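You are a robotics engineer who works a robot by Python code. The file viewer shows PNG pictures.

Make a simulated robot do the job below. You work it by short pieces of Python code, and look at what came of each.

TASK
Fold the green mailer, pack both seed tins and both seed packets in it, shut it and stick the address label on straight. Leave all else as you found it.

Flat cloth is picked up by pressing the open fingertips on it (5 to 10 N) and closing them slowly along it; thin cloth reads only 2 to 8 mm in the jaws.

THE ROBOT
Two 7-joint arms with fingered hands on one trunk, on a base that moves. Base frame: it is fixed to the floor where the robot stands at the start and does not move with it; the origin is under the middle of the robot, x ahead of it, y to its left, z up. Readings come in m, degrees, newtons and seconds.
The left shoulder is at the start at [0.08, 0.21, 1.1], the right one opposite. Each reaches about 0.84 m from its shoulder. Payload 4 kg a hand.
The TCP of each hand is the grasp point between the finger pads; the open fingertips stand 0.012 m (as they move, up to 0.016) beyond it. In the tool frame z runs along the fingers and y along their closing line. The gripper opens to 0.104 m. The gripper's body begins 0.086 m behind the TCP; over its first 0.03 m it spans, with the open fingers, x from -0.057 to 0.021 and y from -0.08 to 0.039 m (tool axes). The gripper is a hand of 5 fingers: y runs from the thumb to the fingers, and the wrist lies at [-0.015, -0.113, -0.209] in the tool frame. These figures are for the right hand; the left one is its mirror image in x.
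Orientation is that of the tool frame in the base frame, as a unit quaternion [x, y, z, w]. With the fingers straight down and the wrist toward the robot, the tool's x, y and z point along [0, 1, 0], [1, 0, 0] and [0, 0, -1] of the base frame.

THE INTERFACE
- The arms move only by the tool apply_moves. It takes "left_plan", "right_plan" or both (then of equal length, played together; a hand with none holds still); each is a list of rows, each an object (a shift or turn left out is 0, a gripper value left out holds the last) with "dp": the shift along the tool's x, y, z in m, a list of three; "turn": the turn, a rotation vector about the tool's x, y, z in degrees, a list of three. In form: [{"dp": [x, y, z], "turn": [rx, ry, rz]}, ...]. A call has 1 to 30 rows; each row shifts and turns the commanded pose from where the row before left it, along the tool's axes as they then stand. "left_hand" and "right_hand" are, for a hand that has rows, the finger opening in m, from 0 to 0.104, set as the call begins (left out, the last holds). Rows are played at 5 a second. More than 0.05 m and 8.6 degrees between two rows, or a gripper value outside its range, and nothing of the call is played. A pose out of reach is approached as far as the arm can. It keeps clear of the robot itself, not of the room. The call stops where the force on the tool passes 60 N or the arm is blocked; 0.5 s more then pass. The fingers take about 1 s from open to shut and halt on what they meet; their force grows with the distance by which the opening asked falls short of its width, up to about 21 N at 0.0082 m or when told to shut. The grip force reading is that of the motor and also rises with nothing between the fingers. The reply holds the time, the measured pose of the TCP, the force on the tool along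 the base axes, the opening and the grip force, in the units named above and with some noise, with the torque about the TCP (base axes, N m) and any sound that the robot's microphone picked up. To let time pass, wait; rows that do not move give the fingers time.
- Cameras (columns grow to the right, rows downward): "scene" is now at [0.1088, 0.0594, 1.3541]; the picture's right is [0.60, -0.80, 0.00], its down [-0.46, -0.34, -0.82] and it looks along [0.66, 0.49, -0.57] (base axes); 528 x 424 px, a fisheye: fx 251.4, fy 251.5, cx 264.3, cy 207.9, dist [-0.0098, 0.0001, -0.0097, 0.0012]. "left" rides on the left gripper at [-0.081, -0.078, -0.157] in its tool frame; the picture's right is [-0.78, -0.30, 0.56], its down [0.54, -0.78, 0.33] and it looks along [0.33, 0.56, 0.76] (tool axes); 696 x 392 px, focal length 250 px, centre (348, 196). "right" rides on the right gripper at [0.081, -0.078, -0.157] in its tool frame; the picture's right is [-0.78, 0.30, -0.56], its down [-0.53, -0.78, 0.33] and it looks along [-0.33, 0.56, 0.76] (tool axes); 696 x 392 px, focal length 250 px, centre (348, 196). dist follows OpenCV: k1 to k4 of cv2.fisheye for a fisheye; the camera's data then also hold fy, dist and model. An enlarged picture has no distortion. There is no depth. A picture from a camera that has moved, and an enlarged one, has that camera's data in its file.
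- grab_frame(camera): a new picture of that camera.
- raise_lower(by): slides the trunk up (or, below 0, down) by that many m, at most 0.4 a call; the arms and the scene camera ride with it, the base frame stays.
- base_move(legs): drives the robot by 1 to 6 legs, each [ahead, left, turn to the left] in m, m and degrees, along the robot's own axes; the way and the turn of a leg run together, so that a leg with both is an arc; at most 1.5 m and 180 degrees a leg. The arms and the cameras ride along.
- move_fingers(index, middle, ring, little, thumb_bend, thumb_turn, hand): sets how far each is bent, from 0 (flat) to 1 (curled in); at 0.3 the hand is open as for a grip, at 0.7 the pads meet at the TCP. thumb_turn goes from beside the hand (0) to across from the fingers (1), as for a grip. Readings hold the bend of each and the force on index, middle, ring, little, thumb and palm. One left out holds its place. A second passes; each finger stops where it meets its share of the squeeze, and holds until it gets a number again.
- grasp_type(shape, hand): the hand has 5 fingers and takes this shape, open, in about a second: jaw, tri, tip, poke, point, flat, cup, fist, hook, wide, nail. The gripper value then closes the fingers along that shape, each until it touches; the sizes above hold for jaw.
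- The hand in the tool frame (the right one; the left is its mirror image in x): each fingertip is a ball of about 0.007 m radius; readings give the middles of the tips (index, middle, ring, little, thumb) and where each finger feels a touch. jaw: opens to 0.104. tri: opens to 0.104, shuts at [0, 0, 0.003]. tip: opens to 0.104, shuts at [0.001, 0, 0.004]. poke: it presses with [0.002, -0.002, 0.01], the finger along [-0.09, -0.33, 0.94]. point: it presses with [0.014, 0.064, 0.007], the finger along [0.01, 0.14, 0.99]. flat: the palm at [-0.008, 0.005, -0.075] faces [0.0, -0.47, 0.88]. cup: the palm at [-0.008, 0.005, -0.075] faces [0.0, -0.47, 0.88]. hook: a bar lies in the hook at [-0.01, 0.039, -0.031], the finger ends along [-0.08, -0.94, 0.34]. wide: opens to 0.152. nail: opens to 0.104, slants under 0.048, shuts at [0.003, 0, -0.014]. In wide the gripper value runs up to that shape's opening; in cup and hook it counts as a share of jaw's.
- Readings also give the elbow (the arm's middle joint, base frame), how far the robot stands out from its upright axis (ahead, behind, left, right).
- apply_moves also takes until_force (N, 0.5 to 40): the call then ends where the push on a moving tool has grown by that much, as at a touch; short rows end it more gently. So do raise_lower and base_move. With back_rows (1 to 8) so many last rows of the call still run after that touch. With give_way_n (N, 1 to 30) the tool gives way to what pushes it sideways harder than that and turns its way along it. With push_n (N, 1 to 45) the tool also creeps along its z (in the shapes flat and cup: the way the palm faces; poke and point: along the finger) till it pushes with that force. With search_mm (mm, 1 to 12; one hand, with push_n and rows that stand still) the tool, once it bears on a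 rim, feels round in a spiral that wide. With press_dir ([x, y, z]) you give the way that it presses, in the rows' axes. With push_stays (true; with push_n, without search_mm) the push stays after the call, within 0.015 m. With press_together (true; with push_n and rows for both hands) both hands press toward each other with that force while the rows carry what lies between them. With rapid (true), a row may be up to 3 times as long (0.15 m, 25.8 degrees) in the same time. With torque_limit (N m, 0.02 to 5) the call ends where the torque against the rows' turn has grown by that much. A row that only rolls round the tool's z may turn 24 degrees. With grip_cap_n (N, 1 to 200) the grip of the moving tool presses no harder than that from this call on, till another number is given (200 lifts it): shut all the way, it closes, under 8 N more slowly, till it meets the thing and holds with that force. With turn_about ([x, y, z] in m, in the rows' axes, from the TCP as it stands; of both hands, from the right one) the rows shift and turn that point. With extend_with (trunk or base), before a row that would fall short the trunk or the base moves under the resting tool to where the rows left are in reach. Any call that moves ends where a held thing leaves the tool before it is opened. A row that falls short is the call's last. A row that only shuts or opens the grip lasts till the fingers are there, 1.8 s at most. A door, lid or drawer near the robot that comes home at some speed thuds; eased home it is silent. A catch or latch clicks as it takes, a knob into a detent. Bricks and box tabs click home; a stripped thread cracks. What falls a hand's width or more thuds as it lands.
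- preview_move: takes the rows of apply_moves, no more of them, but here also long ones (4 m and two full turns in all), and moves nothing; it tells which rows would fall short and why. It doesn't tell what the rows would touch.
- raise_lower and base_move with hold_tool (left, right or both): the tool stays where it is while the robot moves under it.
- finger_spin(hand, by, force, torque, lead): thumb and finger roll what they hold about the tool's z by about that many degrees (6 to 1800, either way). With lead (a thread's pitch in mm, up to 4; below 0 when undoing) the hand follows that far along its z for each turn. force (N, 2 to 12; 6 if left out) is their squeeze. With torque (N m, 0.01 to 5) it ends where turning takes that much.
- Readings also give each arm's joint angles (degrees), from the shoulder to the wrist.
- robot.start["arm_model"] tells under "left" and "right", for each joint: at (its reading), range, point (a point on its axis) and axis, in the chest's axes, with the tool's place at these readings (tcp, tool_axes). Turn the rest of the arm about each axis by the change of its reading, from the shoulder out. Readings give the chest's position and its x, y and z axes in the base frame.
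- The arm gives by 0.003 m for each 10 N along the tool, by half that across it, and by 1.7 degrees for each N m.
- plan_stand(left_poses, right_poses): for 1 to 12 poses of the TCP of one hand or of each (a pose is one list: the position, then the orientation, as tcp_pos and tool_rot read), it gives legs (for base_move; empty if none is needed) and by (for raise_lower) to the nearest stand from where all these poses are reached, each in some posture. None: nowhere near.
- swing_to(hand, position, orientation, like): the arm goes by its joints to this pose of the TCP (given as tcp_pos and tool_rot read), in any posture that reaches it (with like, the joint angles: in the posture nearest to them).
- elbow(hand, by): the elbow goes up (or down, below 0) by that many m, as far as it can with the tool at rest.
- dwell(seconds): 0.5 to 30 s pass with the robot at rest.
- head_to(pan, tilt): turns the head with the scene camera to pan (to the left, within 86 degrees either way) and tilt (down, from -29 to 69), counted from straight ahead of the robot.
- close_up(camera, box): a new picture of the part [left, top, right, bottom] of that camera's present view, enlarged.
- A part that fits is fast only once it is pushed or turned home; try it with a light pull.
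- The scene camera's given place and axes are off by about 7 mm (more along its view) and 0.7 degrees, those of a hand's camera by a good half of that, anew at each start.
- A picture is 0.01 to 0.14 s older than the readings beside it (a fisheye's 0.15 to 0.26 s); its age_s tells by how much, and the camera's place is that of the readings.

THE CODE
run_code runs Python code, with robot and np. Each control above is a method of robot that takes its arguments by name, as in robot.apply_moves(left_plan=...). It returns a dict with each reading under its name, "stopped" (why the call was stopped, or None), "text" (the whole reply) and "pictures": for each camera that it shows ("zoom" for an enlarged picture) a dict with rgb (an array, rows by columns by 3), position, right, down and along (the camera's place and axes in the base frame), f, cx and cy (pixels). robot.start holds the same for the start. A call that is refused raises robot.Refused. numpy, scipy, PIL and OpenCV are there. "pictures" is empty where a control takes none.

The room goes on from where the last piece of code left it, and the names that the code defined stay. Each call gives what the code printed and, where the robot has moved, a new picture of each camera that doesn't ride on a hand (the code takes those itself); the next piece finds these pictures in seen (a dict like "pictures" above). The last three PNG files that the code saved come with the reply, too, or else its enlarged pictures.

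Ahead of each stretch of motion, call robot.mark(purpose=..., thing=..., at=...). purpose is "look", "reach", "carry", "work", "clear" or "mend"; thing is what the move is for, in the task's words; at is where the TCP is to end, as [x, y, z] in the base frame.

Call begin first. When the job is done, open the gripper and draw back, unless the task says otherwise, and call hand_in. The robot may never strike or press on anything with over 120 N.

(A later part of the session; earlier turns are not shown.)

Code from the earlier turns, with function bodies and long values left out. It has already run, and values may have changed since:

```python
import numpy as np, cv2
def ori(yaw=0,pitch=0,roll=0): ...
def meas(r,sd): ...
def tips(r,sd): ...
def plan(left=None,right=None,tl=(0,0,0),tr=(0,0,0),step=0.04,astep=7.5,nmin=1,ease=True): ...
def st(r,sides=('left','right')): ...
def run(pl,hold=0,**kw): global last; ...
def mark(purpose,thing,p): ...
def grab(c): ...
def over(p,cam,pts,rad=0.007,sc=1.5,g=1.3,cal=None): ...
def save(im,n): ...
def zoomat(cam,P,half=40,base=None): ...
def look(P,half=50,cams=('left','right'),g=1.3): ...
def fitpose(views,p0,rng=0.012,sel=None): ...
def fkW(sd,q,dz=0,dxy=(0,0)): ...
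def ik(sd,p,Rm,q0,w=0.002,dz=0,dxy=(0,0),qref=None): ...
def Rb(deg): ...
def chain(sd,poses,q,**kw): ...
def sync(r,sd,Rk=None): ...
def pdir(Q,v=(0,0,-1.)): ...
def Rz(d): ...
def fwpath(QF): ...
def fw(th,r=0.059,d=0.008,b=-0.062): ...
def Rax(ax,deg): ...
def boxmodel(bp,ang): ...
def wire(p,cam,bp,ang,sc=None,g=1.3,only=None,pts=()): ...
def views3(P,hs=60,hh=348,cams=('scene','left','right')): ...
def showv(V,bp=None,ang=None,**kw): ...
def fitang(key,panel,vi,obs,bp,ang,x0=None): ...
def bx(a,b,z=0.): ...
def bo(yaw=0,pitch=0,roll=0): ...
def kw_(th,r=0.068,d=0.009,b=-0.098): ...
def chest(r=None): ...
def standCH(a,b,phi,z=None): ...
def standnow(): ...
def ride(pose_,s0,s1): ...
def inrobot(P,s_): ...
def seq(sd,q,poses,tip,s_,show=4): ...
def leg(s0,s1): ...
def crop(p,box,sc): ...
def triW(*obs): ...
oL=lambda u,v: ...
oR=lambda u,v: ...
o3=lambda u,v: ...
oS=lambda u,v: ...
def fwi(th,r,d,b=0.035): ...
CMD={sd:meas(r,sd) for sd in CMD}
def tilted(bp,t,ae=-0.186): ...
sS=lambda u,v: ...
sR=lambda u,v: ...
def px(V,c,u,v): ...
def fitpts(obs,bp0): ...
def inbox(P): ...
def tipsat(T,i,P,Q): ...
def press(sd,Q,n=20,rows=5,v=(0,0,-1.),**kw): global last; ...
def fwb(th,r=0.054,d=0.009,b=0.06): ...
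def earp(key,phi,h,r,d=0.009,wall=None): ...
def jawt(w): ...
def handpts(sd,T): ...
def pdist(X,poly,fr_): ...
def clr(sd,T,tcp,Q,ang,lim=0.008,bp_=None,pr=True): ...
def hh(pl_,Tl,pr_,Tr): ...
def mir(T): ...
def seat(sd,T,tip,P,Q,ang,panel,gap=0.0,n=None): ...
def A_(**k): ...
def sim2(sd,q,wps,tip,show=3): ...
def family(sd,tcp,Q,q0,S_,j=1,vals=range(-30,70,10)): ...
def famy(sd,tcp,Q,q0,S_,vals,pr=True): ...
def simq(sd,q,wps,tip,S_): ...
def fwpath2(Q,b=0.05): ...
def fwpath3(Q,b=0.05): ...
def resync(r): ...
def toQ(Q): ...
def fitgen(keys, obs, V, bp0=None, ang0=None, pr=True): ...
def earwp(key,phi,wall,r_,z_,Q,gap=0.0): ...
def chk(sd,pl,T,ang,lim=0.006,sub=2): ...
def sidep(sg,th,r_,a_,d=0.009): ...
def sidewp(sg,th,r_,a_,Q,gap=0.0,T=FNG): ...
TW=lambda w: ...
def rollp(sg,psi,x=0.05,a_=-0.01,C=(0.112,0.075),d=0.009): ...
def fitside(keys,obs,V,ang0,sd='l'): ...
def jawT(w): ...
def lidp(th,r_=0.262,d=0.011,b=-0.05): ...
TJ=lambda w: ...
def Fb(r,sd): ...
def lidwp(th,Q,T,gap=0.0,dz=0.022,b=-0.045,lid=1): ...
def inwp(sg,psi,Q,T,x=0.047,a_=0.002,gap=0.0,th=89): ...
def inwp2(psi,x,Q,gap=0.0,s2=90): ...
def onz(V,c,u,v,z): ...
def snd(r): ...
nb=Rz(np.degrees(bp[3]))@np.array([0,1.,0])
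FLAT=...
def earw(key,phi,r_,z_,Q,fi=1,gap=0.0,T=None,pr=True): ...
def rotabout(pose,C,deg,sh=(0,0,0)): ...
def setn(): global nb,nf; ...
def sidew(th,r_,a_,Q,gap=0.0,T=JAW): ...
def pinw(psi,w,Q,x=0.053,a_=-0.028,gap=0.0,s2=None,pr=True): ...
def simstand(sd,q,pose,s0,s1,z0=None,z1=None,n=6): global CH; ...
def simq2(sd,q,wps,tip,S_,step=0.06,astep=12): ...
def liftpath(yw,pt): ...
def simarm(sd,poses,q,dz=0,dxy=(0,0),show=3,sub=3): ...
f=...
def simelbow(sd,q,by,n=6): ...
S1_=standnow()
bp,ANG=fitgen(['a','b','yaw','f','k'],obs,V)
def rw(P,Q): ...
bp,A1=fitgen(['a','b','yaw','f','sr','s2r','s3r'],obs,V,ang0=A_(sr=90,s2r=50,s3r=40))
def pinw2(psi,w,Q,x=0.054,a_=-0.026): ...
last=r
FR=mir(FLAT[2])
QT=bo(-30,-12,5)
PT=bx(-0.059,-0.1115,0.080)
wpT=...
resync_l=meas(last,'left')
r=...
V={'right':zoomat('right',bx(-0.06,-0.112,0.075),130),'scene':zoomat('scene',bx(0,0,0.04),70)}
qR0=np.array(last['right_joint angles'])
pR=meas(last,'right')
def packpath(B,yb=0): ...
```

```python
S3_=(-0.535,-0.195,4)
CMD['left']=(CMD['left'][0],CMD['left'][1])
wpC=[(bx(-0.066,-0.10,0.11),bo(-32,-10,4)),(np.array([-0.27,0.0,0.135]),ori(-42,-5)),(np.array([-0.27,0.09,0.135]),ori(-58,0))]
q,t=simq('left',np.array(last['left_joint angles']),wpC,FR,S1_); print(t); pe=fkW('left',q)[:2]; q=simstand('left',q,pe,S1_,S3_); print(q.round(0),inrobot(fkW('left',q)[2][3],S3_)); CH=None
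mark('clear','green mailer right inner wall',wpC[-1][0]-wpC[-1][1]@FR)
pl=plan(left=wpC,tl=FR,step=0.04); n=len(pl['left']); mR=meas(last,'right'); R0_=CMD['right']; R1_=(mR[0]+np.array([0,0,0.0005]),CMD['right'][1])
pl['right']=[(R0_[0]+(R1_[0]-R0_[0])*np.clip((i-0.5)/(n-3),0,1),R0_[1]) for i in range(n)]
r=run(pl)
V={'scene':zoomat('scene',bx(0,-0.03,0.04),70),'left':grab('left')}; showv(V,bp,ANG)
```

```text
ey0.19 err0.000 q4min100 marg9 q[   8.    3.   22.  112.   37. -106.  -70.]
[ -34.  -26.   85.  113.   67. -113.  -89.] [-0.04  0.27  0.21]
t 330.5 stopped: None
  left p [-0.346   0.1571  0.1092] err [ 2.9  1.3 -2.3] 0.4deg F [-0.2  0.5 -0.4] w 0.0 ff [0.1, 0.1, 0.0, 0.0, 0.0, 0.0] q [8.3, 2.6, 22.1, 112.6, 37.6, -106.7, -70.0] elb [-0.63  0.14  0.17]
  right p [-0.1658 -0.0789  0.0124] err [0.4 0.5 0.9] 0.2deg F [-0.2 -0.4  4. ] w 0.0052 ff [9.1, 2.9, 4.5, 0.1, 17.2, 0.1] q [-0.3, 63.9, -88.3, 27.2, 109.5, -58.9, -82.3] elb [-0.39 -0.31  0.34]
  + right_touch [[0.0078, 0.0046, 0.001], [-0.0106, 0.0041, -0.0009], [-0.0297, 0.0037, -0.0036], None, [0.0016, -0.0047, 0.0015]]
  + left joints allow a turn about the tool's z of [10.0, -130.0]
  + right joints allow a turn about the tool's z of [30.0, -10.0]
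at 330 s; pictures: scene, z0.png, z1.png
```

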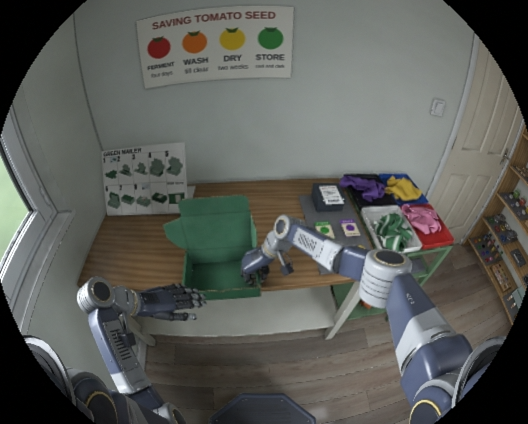

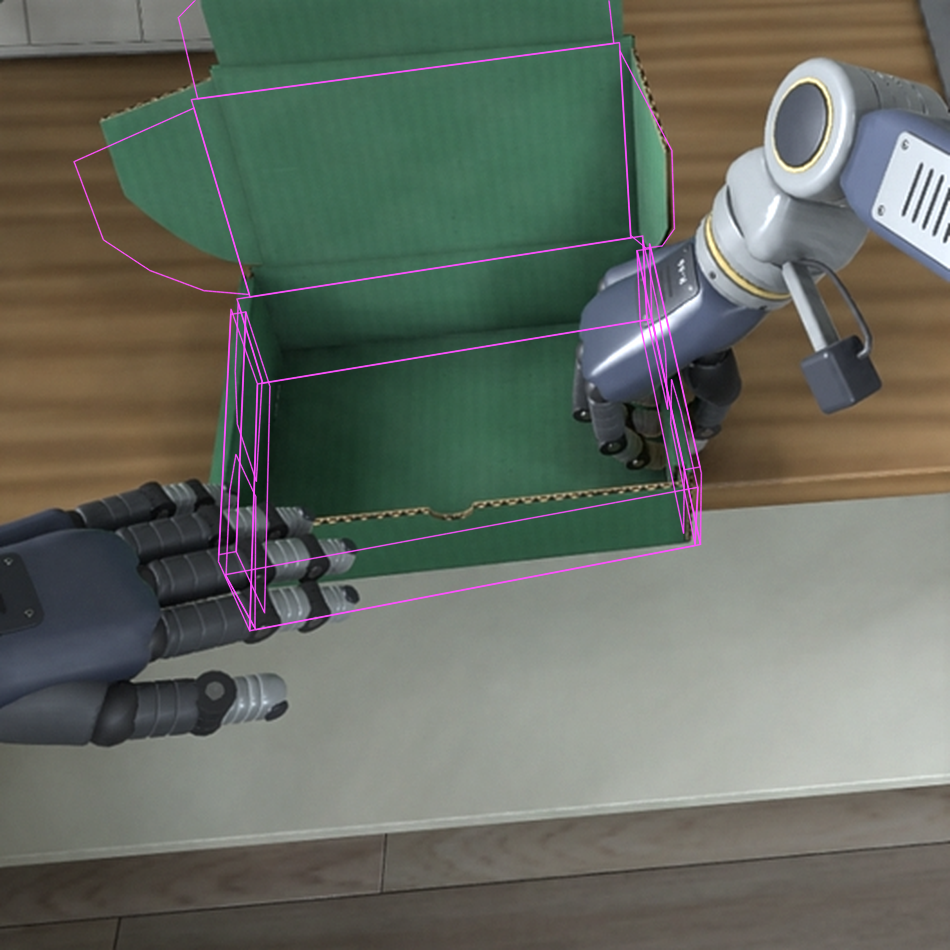

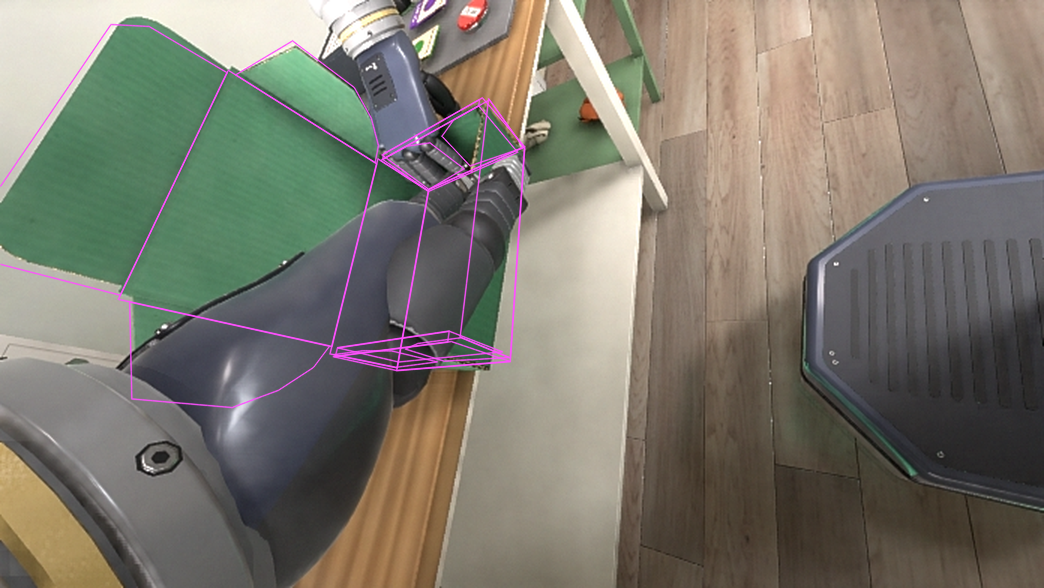

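```python
obs=[(('front',1,2),'scene',380,517),(('front',1),'scene',684,484),(('base',0,3),'scene',420,574),(('base',0),'scene',690,542),(('lid',1),'scene',632,37),(('lid',2),'scene',213,68),(('wl',4),'scene',102,120),(('base',2),'scene',276,352),(('wr',4),'scene',667,148),(('wr',4),'left',292,44),(('lid',2),'left',133,291),(('front',1),'left',484,108)]
bp,ANG=fitgen(['a','b','yaw','k','wr','wl'],obs,V); setn()
pL=meas(last,'left'); pR=meas(last,'right'); TRn=np.array(last['right_fingertips']); s0=standnow()
def ride(p,s0,s1):
    d=Rz(s1[2]-s0[2]); return (np.array([s1[0],s1[1],0])+d@(p[0]-np.array([s0[0],s0[1],0])),d@p[1])
for S in ((-0.535,-0.195,4),(-0.545,-0.195,6),(-0.55,-0.195,8)):
    o=[]
    for f_ in (0.5,0.75,1.0):
        p=ride(pL,s0,np.array(s0)*(1-f_)+np.array(S)*f_); o.append((clr('left',FLAT,*p,ANG,0.05),hh(p,FLAT,pR,TRn)))
    print(S,o[-1],[x[1][2] for x in o])
```

```text
{'a': -148.0, 'b': 37.1, 'yaw': 2.1, 'k': 85.2, 'wr': 81.1, 'wl': 2.8} res [0.4, 0.3, 1.0, 0.3, 1.1, 0.2, 0.7, 1.5, 0.8, 0.9, 8.0, 3.4]
(-0.535, -0.195, 4) ({'lid': ('l7', 30)}, ('i7', 'palm', 34)) [74, 51, 34]
(-0.545, -0.195, 6) ({'lid': ('l7', 48)}, ('i7', 'palm', 43)) [82, 61, 43]
(-0.55, -0.195, 8) ({}, ('i7', 'palm', 56)) [90, 72, 56]
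at 330 s; pictures: none, as the robot has not moved
```

```python
S3_=(-0.54,-0.195,6); BF=np.array([-0.06,-0.125,0.0])
mark('carry','green mailer',BF+np.array([-0.02,-0.115,0.012]))
r=robot.base_move(legs=[leg(standnow(),S3_)],hold_tool='right'); last=r; st(r); S1_=standnow(); print(S1_); resync(r)
V={'scene':zoomat('scene',bx(0,-0.03,0.04),80),'left':grab('left')}; showv(V,bp,ANG)
zg=zoomat('scene',np.array([0.03,-0.40,0.02]),62); save(over(zg,'scene',[],sc=1.8),'z2.png')
```

```text
t 335.6 stopped: None
  left p [-0.2092  0.0717  0.1093] err [139.6 -84.1  -2.2] 10.1deg F [ 0.4  0.8 -0.3] w 0.0 ff [0.1, 0.1, 0.0, 0.0, 0.1, 0.0] q [8.3, 2.5, 22.1, 112.7, 37.6, -106.6, -70.0] elb [-0.49  0.01  0.18]
  right p [-0.1696 -0.0827  0.0129] err [-3.4 -3.4  1.4] 0.5deg F [ 0.6 -0.6  4.5] w 0.0055 ff [13.0, 2.2, 3.7, 0.1, 17.2, 0.1] q [11.3, 66.4, -114.7, 78.8, 76.7, -32.1, -13.6] elb [-0.16 -0.44  0.36]
  + right_touch [[0.0085, 0.0059, 0.0029], [-0.0104, 0.0033, -0.0014], [-0.0289, 0.0011, -0.0053], None, [0.001, -0.0058, 0.0017]]
(np.float64(-0.5420798301945922), np.float64(-0.19763667033012772), np.float64(5.781740809554499))
at 336 s; pictures: scene, z0.png, z1.png, z2.png
```

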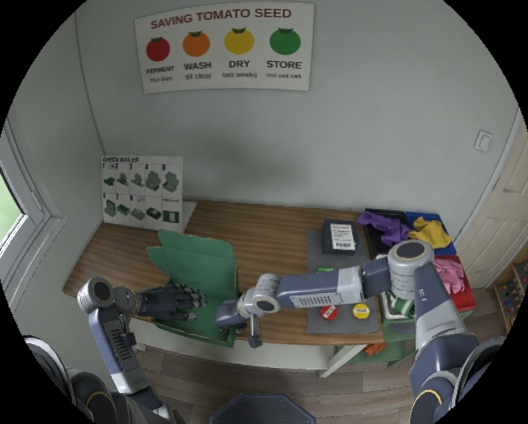

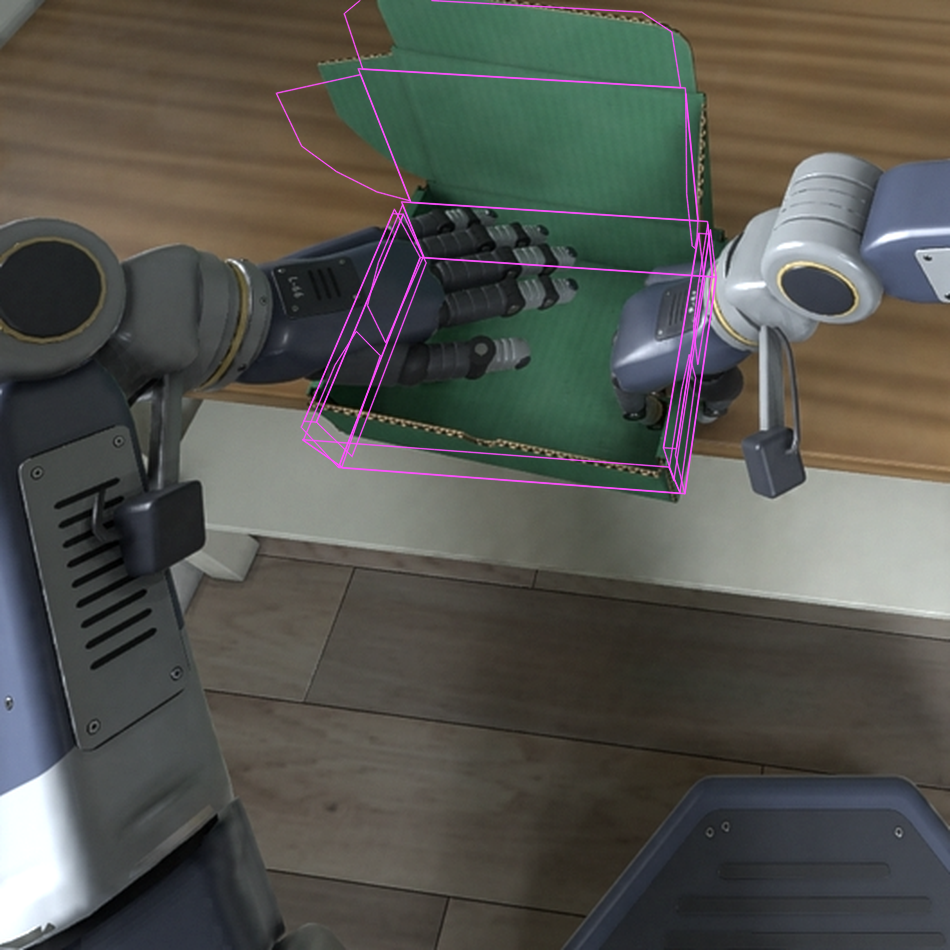

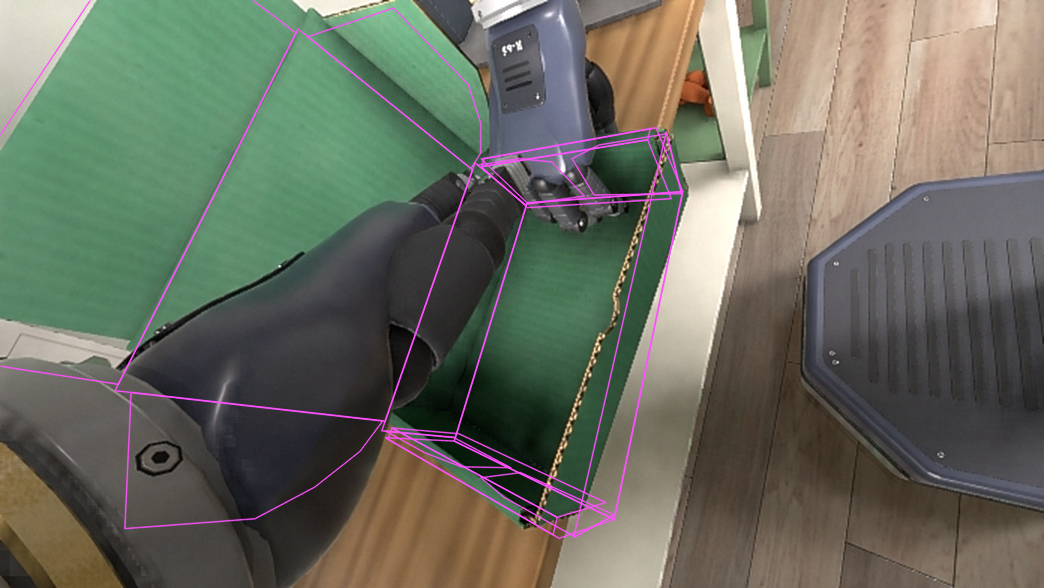

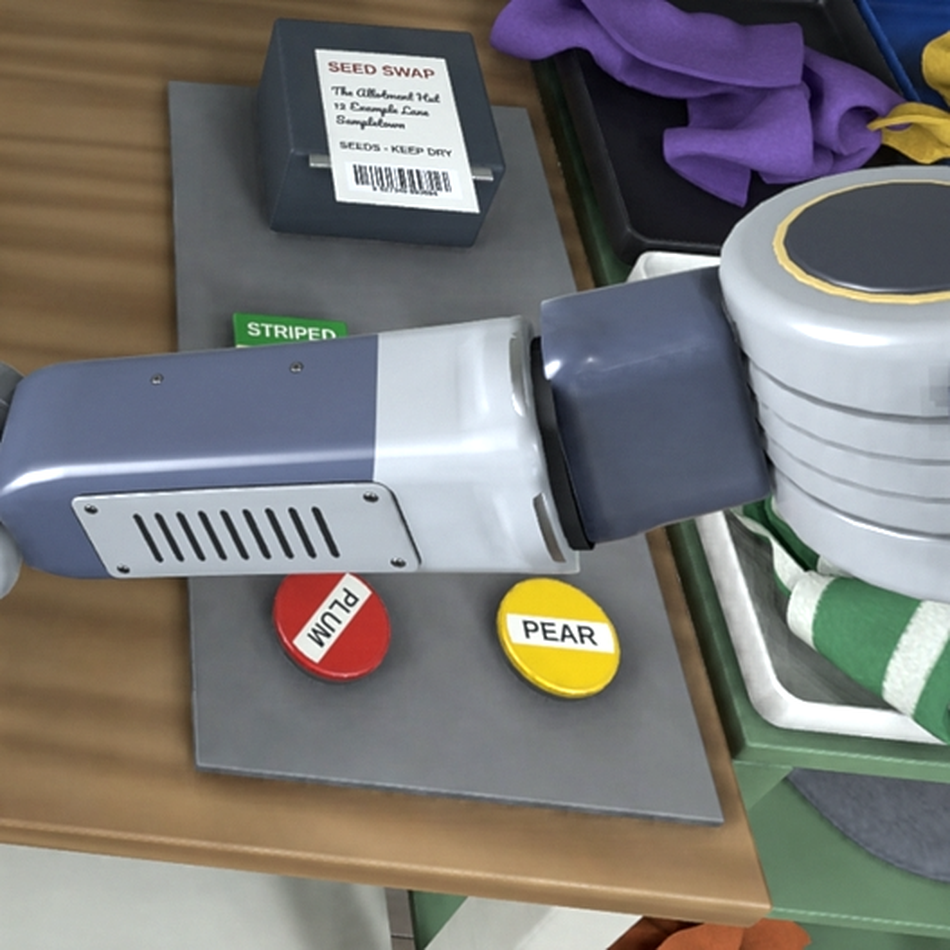

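```python
obs=[(('front',1,2),'scene',400,423),(('front',1),'scene',660,473),(('base',0,3),'scene',500,467),(('base',0),'scene',677,501),(('lid',1),'scene',703,93),(('lid',2),'scene',392,52),(('wl',4),'scene',319,63),(('front',2),'left',536,523),(('front',1),'left',668,135),(('lid',1),'left',312,10),(('base',0),'left',688,190)]
bpg=bp.copy(); bpg[3]-=np.radians(7); bpg[0]+=0.012
bp,ANG=fitgen(['a','b','yaw','k','f','wl'],obs,V,bp0=bpg); setn(); ANG['wr']=78
print([inbox(t).round(3) for t in tips(last,'right')],last['right_bend'])
pR=CMD['right']; dy=3-np.degrees(bp[3]); d=Rz(dy); pb=(BF+d@(pR[0]-np.r_[bp[:2],0])+np.array([0,0,0.001]),d@pR[1]); print(dy,pb[0])
print(simq('right',np.array(last['right_joint angles']),[pb],np.zeros(3),S1_)[1])
for f_ in (0,0.3,0.6,1):
    b_=bp.copy(); b_[:2]=bp[:2]*(1-f_)+BF[:2]*f_; b_[3]+=np.radians(dy*f_); print(clr('left',FLAT,*CMD['left'],ANG,0.05,bp_=b_))
```

```text
{'a': -141.4, 'b': 32.3, 'yaw': -3.6, 'k': 85.1, 'f': 86.6, 'wl': -1.9} res [0.7, 1.2, 0.1, 0.8, 0.9, 1.3, 1.1, 1.0, 0.4, 1.3, 2.9]
[array([-0.03 , -0.108,  0.011]), array([-0.01 , -0.107,  0.013]), array([ 0.008, -0.107,  0.017]), array([ 0.02 , -0.094,  0.025]), array([-0.02 , -0.126,  0.012])] [0.7, 0.71, 0.72, 0.64, 0.67, 1.0]
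6.559556236932392 [-0.07491391 -0.24244106  0.0139    ]
ey0.30 err0.000 q4min70 marg32 q[  35.   66. -110.   70.  104.  -47.  -67.]
{}
{}
{}
{'sl': ('m7', 47), 's2l': ('m7', 47), 's3l': ('m7', 49)}
at 336 s; pictures: none, as the robot has not moved
```

```python
wpL=[(np.array([-0.115,0.08,0.135]),ori(-52,0)),(np.array([-0.08,0.14,0.13]),ori(-58,2))]
pl=plan(right=[pb],step=0.02,left=wpL,tl=FR); n=len(pl['left'])
for i in range(0,n,2):
    f_=np.linalg.norm(pl['right'][i][0]-pR[0])/np.linalg.norm(pb[0]-pR[0]); b_=bp.copy(); b_[:2]=bp[:2]*(1-f_)+BF[:2]*f_; print(clr('left',FLAT,*pl['left'][i],ANG,0.03,bp_=b_),end=' ')
print(simq('left',np.array(last['left_joint angles']),wpL,FR,S1_)[1])
mark('carry','green mailer',pb[0])
r=run(pl)
bp[:2]=BF[:2]; bp[3]=np.radians(3); setn()
V={'scene':zoomat('scene',bx(0,-0.03,0.04),80),'left':grab('left'),'right':grab('right')}; showv(V,bp,ANG)
```

```text
{} {} {} {} {} {} ey0.20 err0.000 q4min79 marg2 q[  45.   28.   -5.   79.   44. -112.  -90.]
t 338.3 stopped: None
  left p [-0.1598  0.2074  0.1037] err [-1.4  2.3  0.6] 0.2deg F [-0.2 -0.5  0. ] w 0.0 ff [0.1, 0.0, 0.0, 0.0, 0.0, 0.0] q [37.2, 28.0, 6.8, 79.5, 37.8, -114.5, -92.6] elb [-0.39  0.1   0.2 ]
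  right p [-0.0756 -0.2417  0.0134] err [-0.7  0.8 -0.5] 0.3deg F [-1.   0.1 -0.4] w 0.0058 ff [11.2, 2.2, 3.9, 0.1, 16.2, 0.0] q [35.8, 65.1, -109.4, 71.0, 102.6, -47.7, -66.7] elb [-0.21 -0.56  0.35]
  + right_touch [[0.0088, 0.0071, 0.0032], [-0.0106, 0.003, -0.0004], [-0.0284, 0.0013, -0.0053], None, [0.001, -0.0042, 0.0016]]
  + left joints allow a turn about the tool's z of [120.0, -290.0]
  + right joints allow a turn about the tool's z of [20.0, -120.0]
at 338 s; pictures: scene, z0.png, z1.png, z2.png
```

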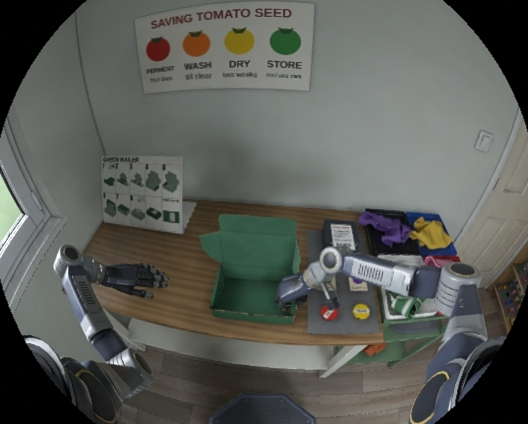

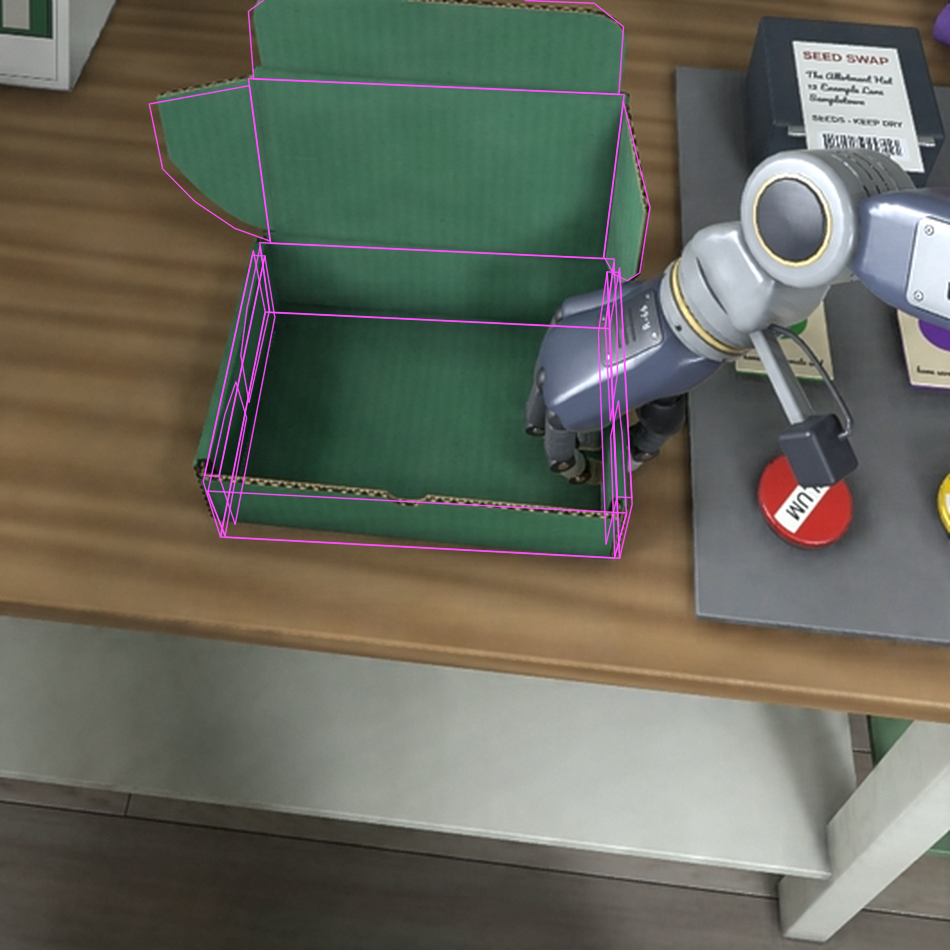

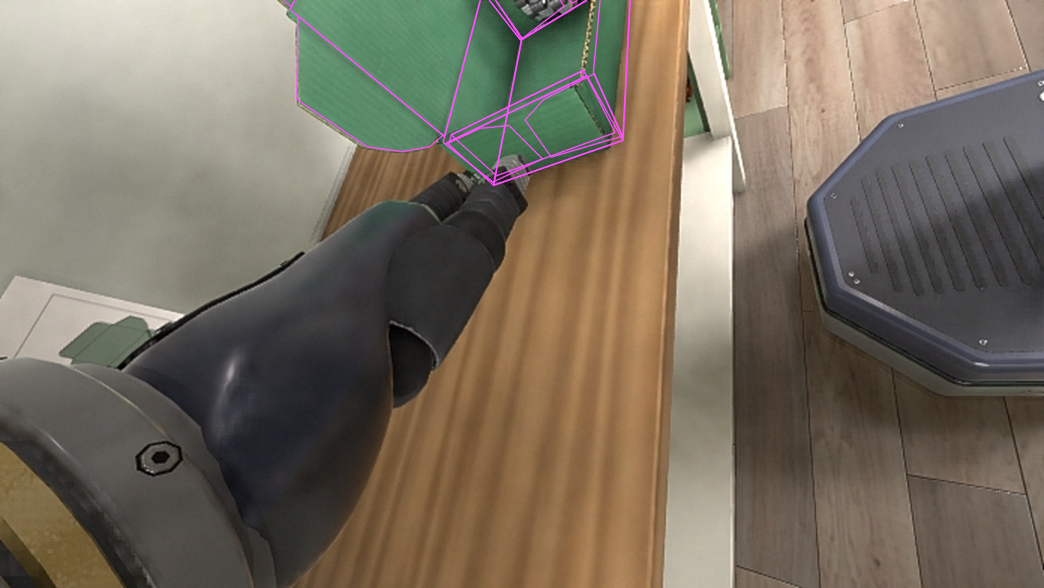

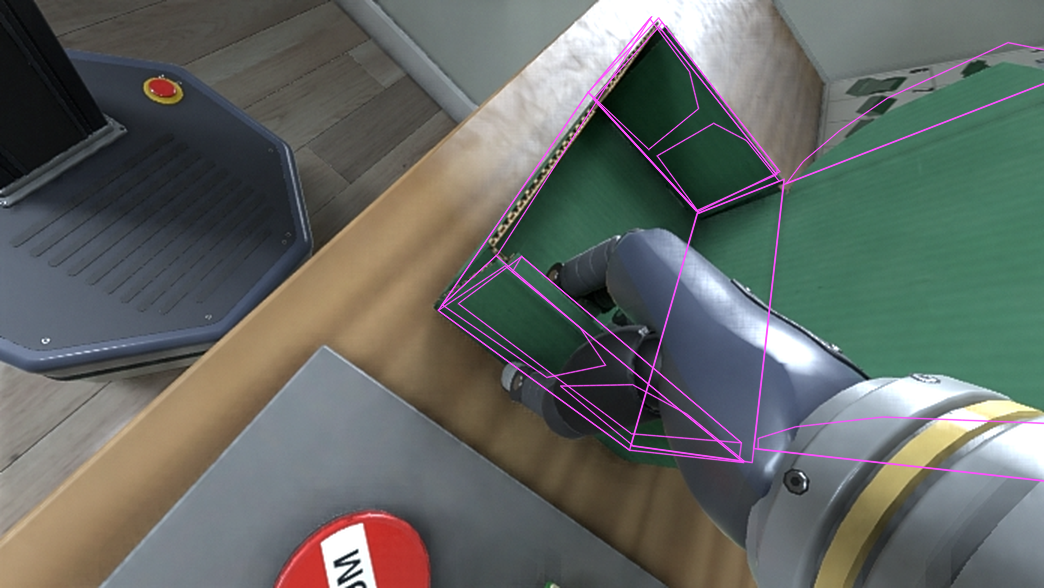

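```python
p0,Q0=CMD['right']; PLUM=np.array([-0.09,-0.345,0.0])
wp=[(p0+np.array([-0.014,0,0.03]),ori(94,-3)),(p0+np.array([-0.022,-0.002,0.078]),ori(84,0)),(np.array([-0.108,-0.285,0.112]),ori(55,0)),(PLUM+np.array([-0.005,0,0.085]),ori(20,0))]
pl=plan(right=wp,step=0.035); chk('right',pl,jawT(0.045),ANG,0.015); print(simq('right',np.array(last['right_joint angles']),wp,np.zeros(3),S1_)[1])
mark('clear','green mailer',wp[1][0])
r=robot.apply_moves(right_plan=[{}],right_hand=0.045); last=r; print(r['stopped'],r['right_width'])
mark('reach','plum seed tin',PLUM+np.array([0,0,0.018]))
r=run(pl)
r=robot.grasp_type(shape='tri',hand='right'); last=r; print(r['right_fingertips'],r['right_width'])
V={'scene':zoomat('scene',np.array([-0.03,-0.30,0.02]),85),'right':grab('right'),'left':grab('left')}; showv(V,bp,ANG)
```

```text
right 13 rows {'base': ('m7', 4, 'row1'), 's3r': ('i7', 13, 'row1'), 'wr': ('palm', 0, 'row1'), 'bench': ('m7', 7, 'row1'), 's2r': ('r7', 13, 'row3')}
ey0.40 err0.000 q4min76 marg30 q[  74.   59. -115.  112.   26.  -52.   44.]
None 0.0446
t 342.9 stopped: None
  right p [-0.0953 -0.3446  0.0853] err [-0.3  0.4  0.3] 0.2deg F [ 0.5  0.5 -0.6] w 0.0446 ff [0.0, 0.0, 0.0, 0.1, 0.1, 0.0] q [73.3, 59.3, -115.8, 111.8, 25.9, -52.1, 45.3] elb [-0.36 -0.65  0.33]
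  + right joints allow a turn about the tool's z of [80.0, -30.0]
[[0.0094, 0.0565, 0.0023], [-0.008, 0.0585, 0.004], [-0.0249, -0.0083, -0.0511], [-0.0357, -0.0089, -0.0558], [-0.0003, -0.0584, 0.0023]] 0.0964
at 345 s; pictures: scene, z0.png, z1.png, z2.png
```

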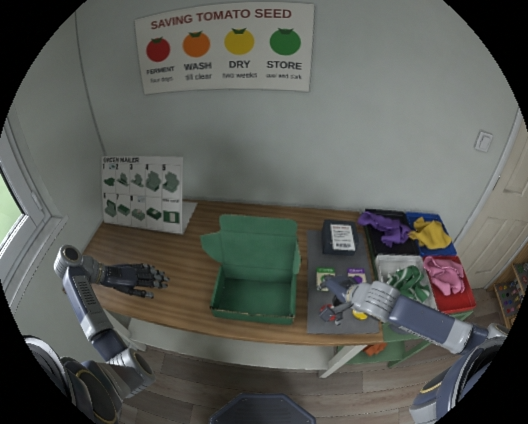

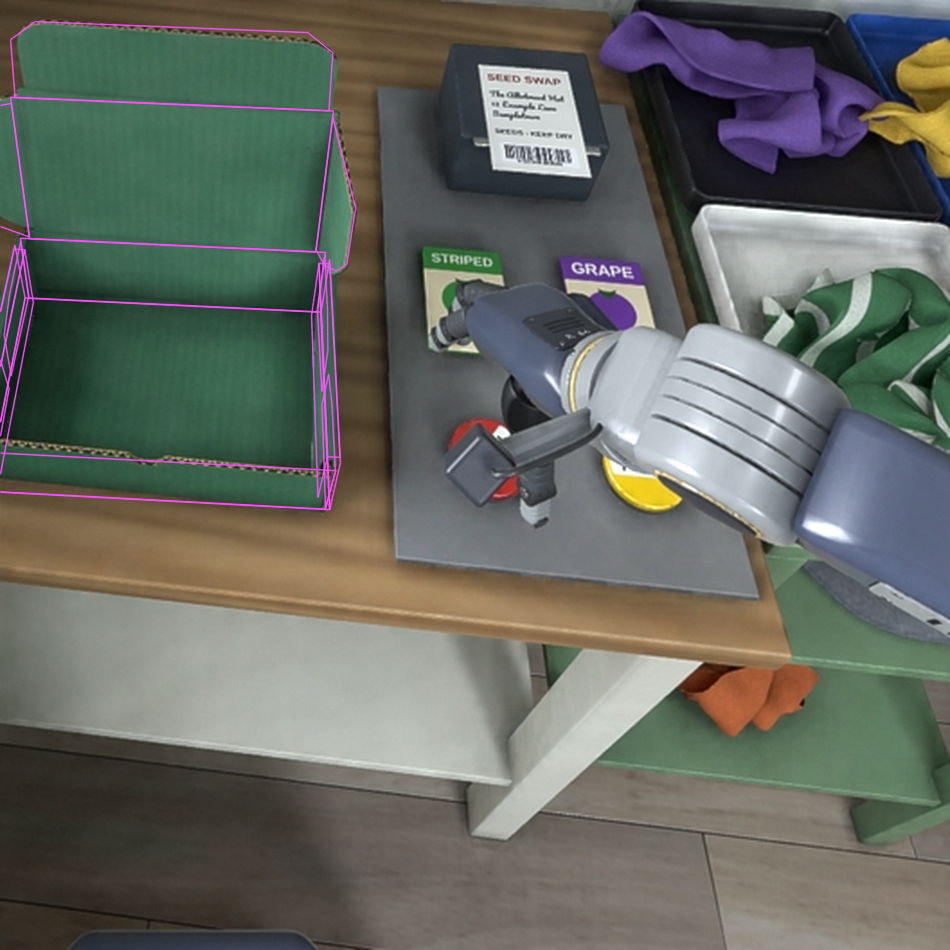

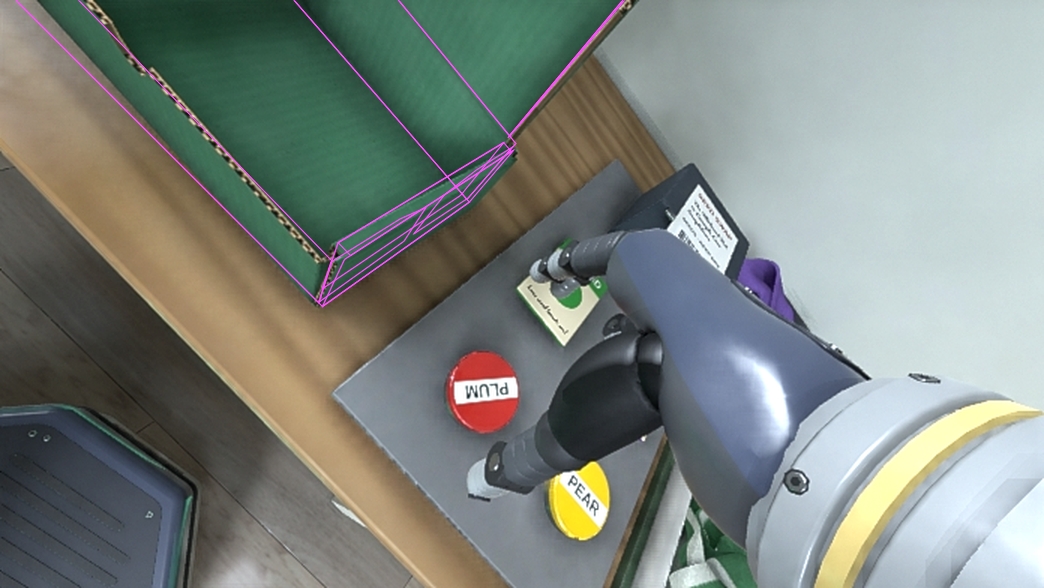

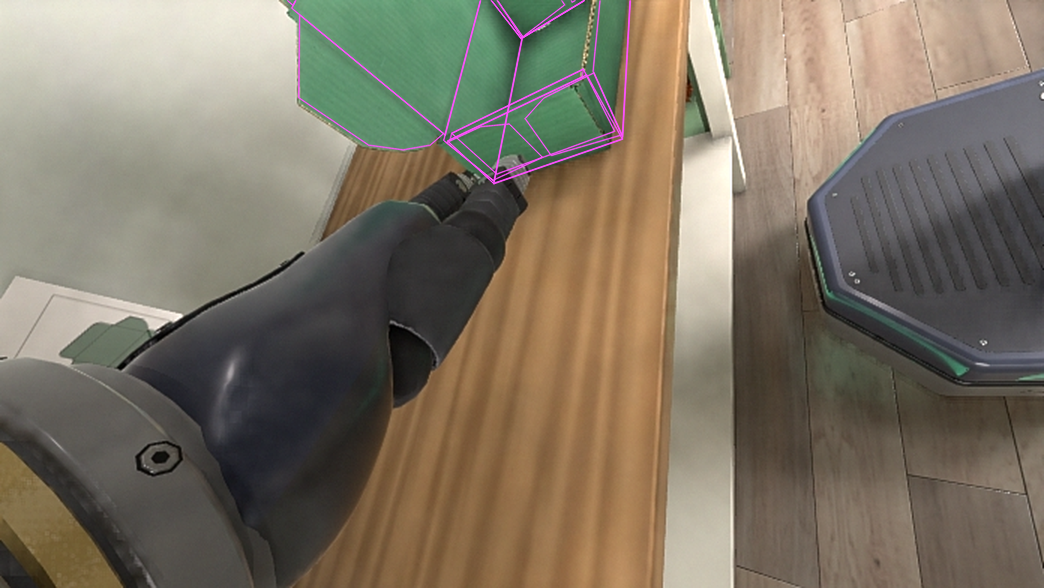

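```python
Z={'p':zoomat('right',np.array([-0.09,-0.345,0.02]),58),'q':zoomat('right',np.array([-0.09,-0.45,0.02]),58),'s':zoomat('right',np.array([0.01,-0.35,0.01]),70)}
for i,(c,p) in enumerate(Z.items()): save(over(p,'right',[],g=1.2),'z%d.png'%i)
X,e=triW(px({'scene':zg},'scene',198,765),px(V,'right',333,392)); print('mat corner',X,e)
```

```text
mat corner [-0.15678807 -0.29014364  0.00786883] [0.6 0.6]
at 347 s; pictures: z0.png, z1.png, z2.png
```

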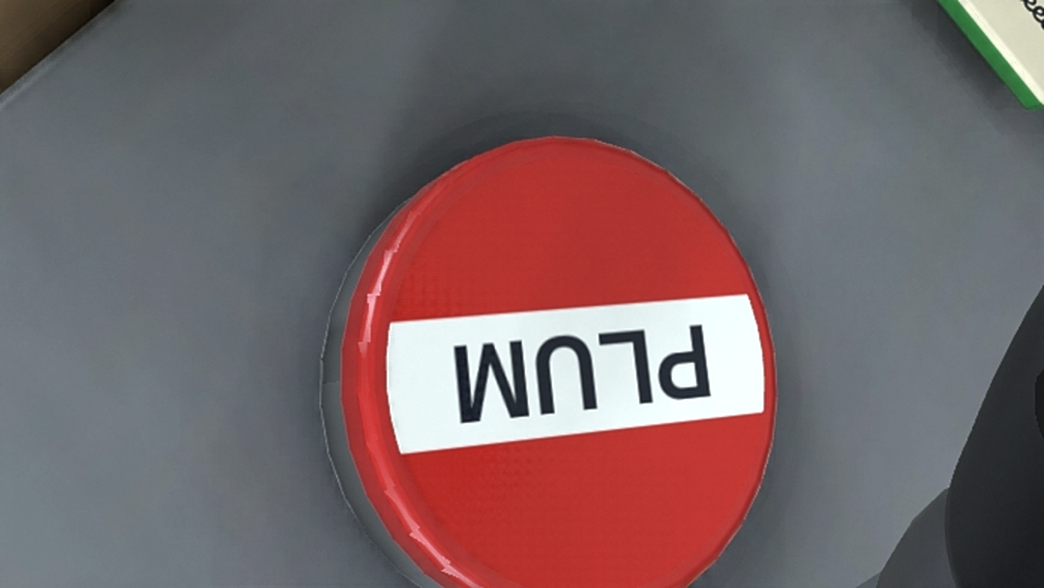

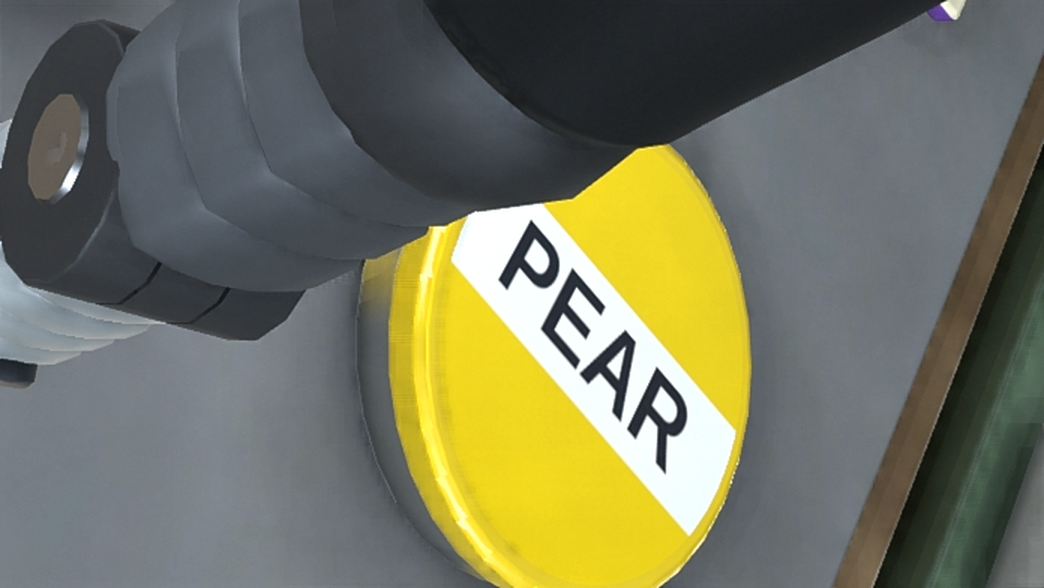

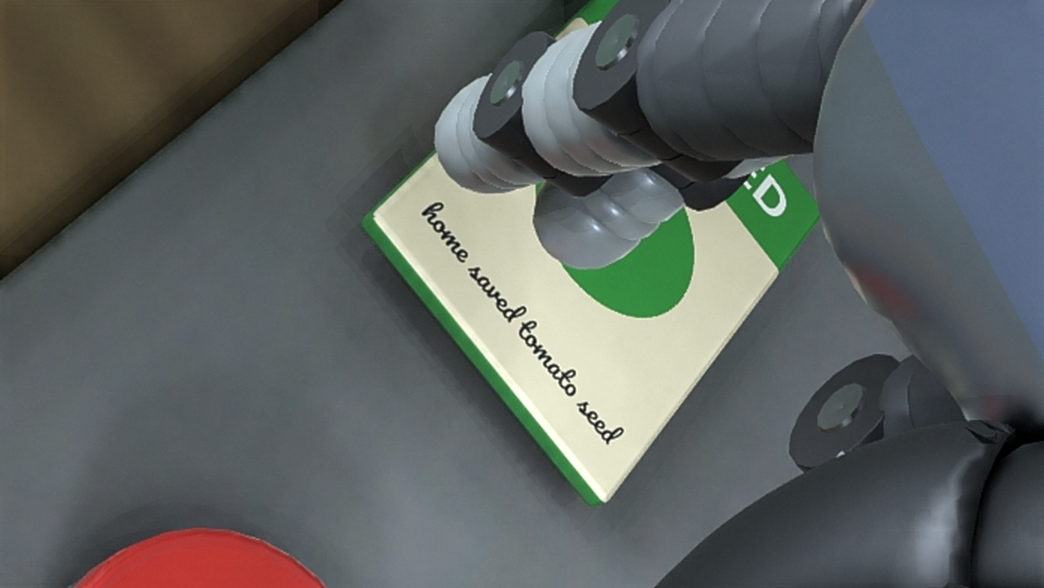

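```python
Vs={'scene':zg}
def T2(s,k,r_): 
    X,e=triW(px(Vs,'scene',*s),px({'right':Z[k]},'right',*r_)); print(X.round(4),e); return X
pl_=[T2((293,647),'p',(390,323)),T2((317,663),'p',(400,453)),T2((370,590),'p',(763,411))]
pe_=[T2((511,643),'q',(452,260)),T2((613,653),'q',(689,535)),T2((610,624),'q',(736,432))]
hz=np.mean([x[2] for x in pl_+pe_]); print('top',hz)
oz=lambda k,u,v,z: onz({'right':Z[k]},'right',u,v,z)
PLUM=np.mean([oz('p',*x,hz) for x in ((390,323),(400,453),(763,411),(748,295))],0); PEAR=(oz('q',452,260,hz)+oz('q',736,432,hz))/2; print(PLUM,PEAR)
for x in ((776,380),(560,136),(700,198)): print('r',np.linalg.norm((oz('p',*x,hz-0.001)-PLUM)[:2]))
for z in (0.003,0.006,0.009): print(z,np.linalg.norm((oz('p',320,400,z)-PLUM)[:2]),np.linalg.norm((oz('q',357,360,z)-PEAR)[:2]))
for z in (0.011,0.013): print([oz('s',*x,z).round(4) for x in ((373,215),(607,500),(779,270))])
A=oz('s',607,500,0.013); 
for z in (0.005,0.007,0.009): print(z,(oz('s',592,505,z)-A).round(4),(oz('s',361,222,z)-oz('s',373,215,0.013)).round(4))
```

```text
[-0.0717 -0.3506 -0.0544] [0.3 0.3]
[-0.1309 -0.3343  0.066 ] [0.6 0.6]
[-0.0794 -0.3717  0.0282] [1.7 1.7]
[-0.0977 -0.4322  0.0296] [0.8 0.8]
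[-0.0957 -0.4797  0.0256] [0.9 0.9]
[-0.0799 -0.4838  0.0209] [1. 1.]
top 0.019303981215801087
[-0.08994328 -0.35583901  0.01930398] [-0.08689425 -0.46181127  0.01930398]
r 0.026559712420434718
r 0.026889486312575362
r 0.026703167237222505
0.003 0.024977677811779994 0.023806139283913324
0.006 0.02624174014932209 0.026011837111118596
0.009 0.027508625226069255 0.028224516366831928
[array([-0.006 , -0.3209,  0.011 ]), array([-0.0056, -0.3842,  0.011 ]), array([ 0.0649, -0.3839,  0.011 ])]
[array([-0.0076, -0.3206,  0.013 ]), array([-0.0072, -0.3834,  0.013 ]), array([ 0.0627, -0.3831,  0.013 ])]
0.005 [ 0.0033 -0.0015 -0.008 ] [ 0.0036 -0.0005 -0.008 ]
0.007 [ 0.0017 -0.0008 -0.006 ] [ 0.002  -0.0002 -0.006 ]
0.009 [ 0.     0.    -0.004] [ 0.0003  0.     -0.004 ]
at 347 s; pictures: none, as the robot has not moved
```

```python
hz=0.022
PLUM=np.mean([oz('p',*x,hz) for x in ((390,323),(400,453),(763,411),(748,295))],0); PEAR=(oz('q',452,260,hz)+oz('q',736,432,hz))/2; print(PLUM,PEAR)
QG=ori(20,0)
mark('reach','plum seed tin',np.r_[PLUM[:2],0.019])
r=run(plan(right=[(np.r_[PLUM[:2],0.05],QG),(np.r_[PLUM[:2],0.027],QG)],step=0.025),right_hand=0.078)
r=run(plan(right=[(np.r_[PLUM[:2],0.011],QG)],step=0.003,ease=False),until_force=2)
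print([t.round(4) for t in tips(r,'right')],r['right_touch'])
p=zoomat('right',PLUM,170); save(over(p,'right',[PLUM],rad=0.002),'z0.png')
```

```text
[-0.09126515 -0.35505977  0.022     ] [-0.08825263 -0.45978287  0.022     ]
t 348.8 stopped: None
  right p [-0.0933 -0.3545  0.0264] err [-2.1  0.6 -0.6] 0.2deg F [ 0.   0.1 -0.2] w 0.0765 ff [0.0, 0.1, 0.0, 0.0, 0.1, 0.0] q [75.4, 54.6, -121.5, 102.9, 20.3, -43.4, 44.3] elb [-0.37 -0.64  0.31]
  + right joints allow a turn about the tool's z of [110.0, -30.0]
t 350.3 stopped: stopped in row 5 (right hand): the force on the tool changed by as much as was asked; the commanded pose now lies on the row's line, as far along as the tool got
  right p [-0.093  -0.3542  0.0183] err [0. 0. 0.] 0.2deg F [ 0.2 -0.2 -0.4] w 0.0764 ff [0.1, 0.0, 0.0, 0.0, 0.1, 0.0] q [75.5, 53.7, -121.9, 101.8, 19.5, -42.7, 44.3] elb [-0.37 -0.64  0.3 ]
  + right joints allow a turn about the tool's z of [110.0, -30.0]
  + stopped in row 5 (right hand) the force on the tool changed by as much as was asked; the commanded pose now lies on the row's line, as far along as the tool got
Traceback (most recent call last):
  File "code221", line 7, in <module>
    print([t.round(4) for t in tips(r,'right')],r['right_touch'])
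                                                ~^^^^^^^^^^^^^^^
KeyError: 'right_touch'
at 350 s; pictures: scene
```

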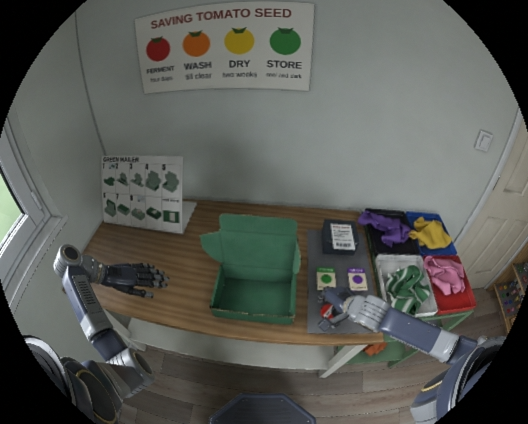

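```python
print([t.round(4) for t in tips(r,'right')],r['right_fingertips'])
p=zoomat('right',PLUM,170); save(over(p,'right',[PLUM],rad=0.002),'z0.png')
```

```text
[array([-0.0527, -0.3312,  0.0144]), array([-0.0461, -0.3466,  0.0135]), array([-0.0913, -0.3803,  0.0736]), array([-0.0882, -0.391 ,  0.0797]), array([-0.1357, -0.3695,  0.0154])] [[0.0077, 0.0458, 0.0038], [-0.009, 0.0466, 0.0047], [-0.0252, -0.0075, -0.0553], [-0.0363, -0.0083, -0.0614], [0.0003, -0.0454, 0.003]]
at 350 s; pictures: z0.png
```

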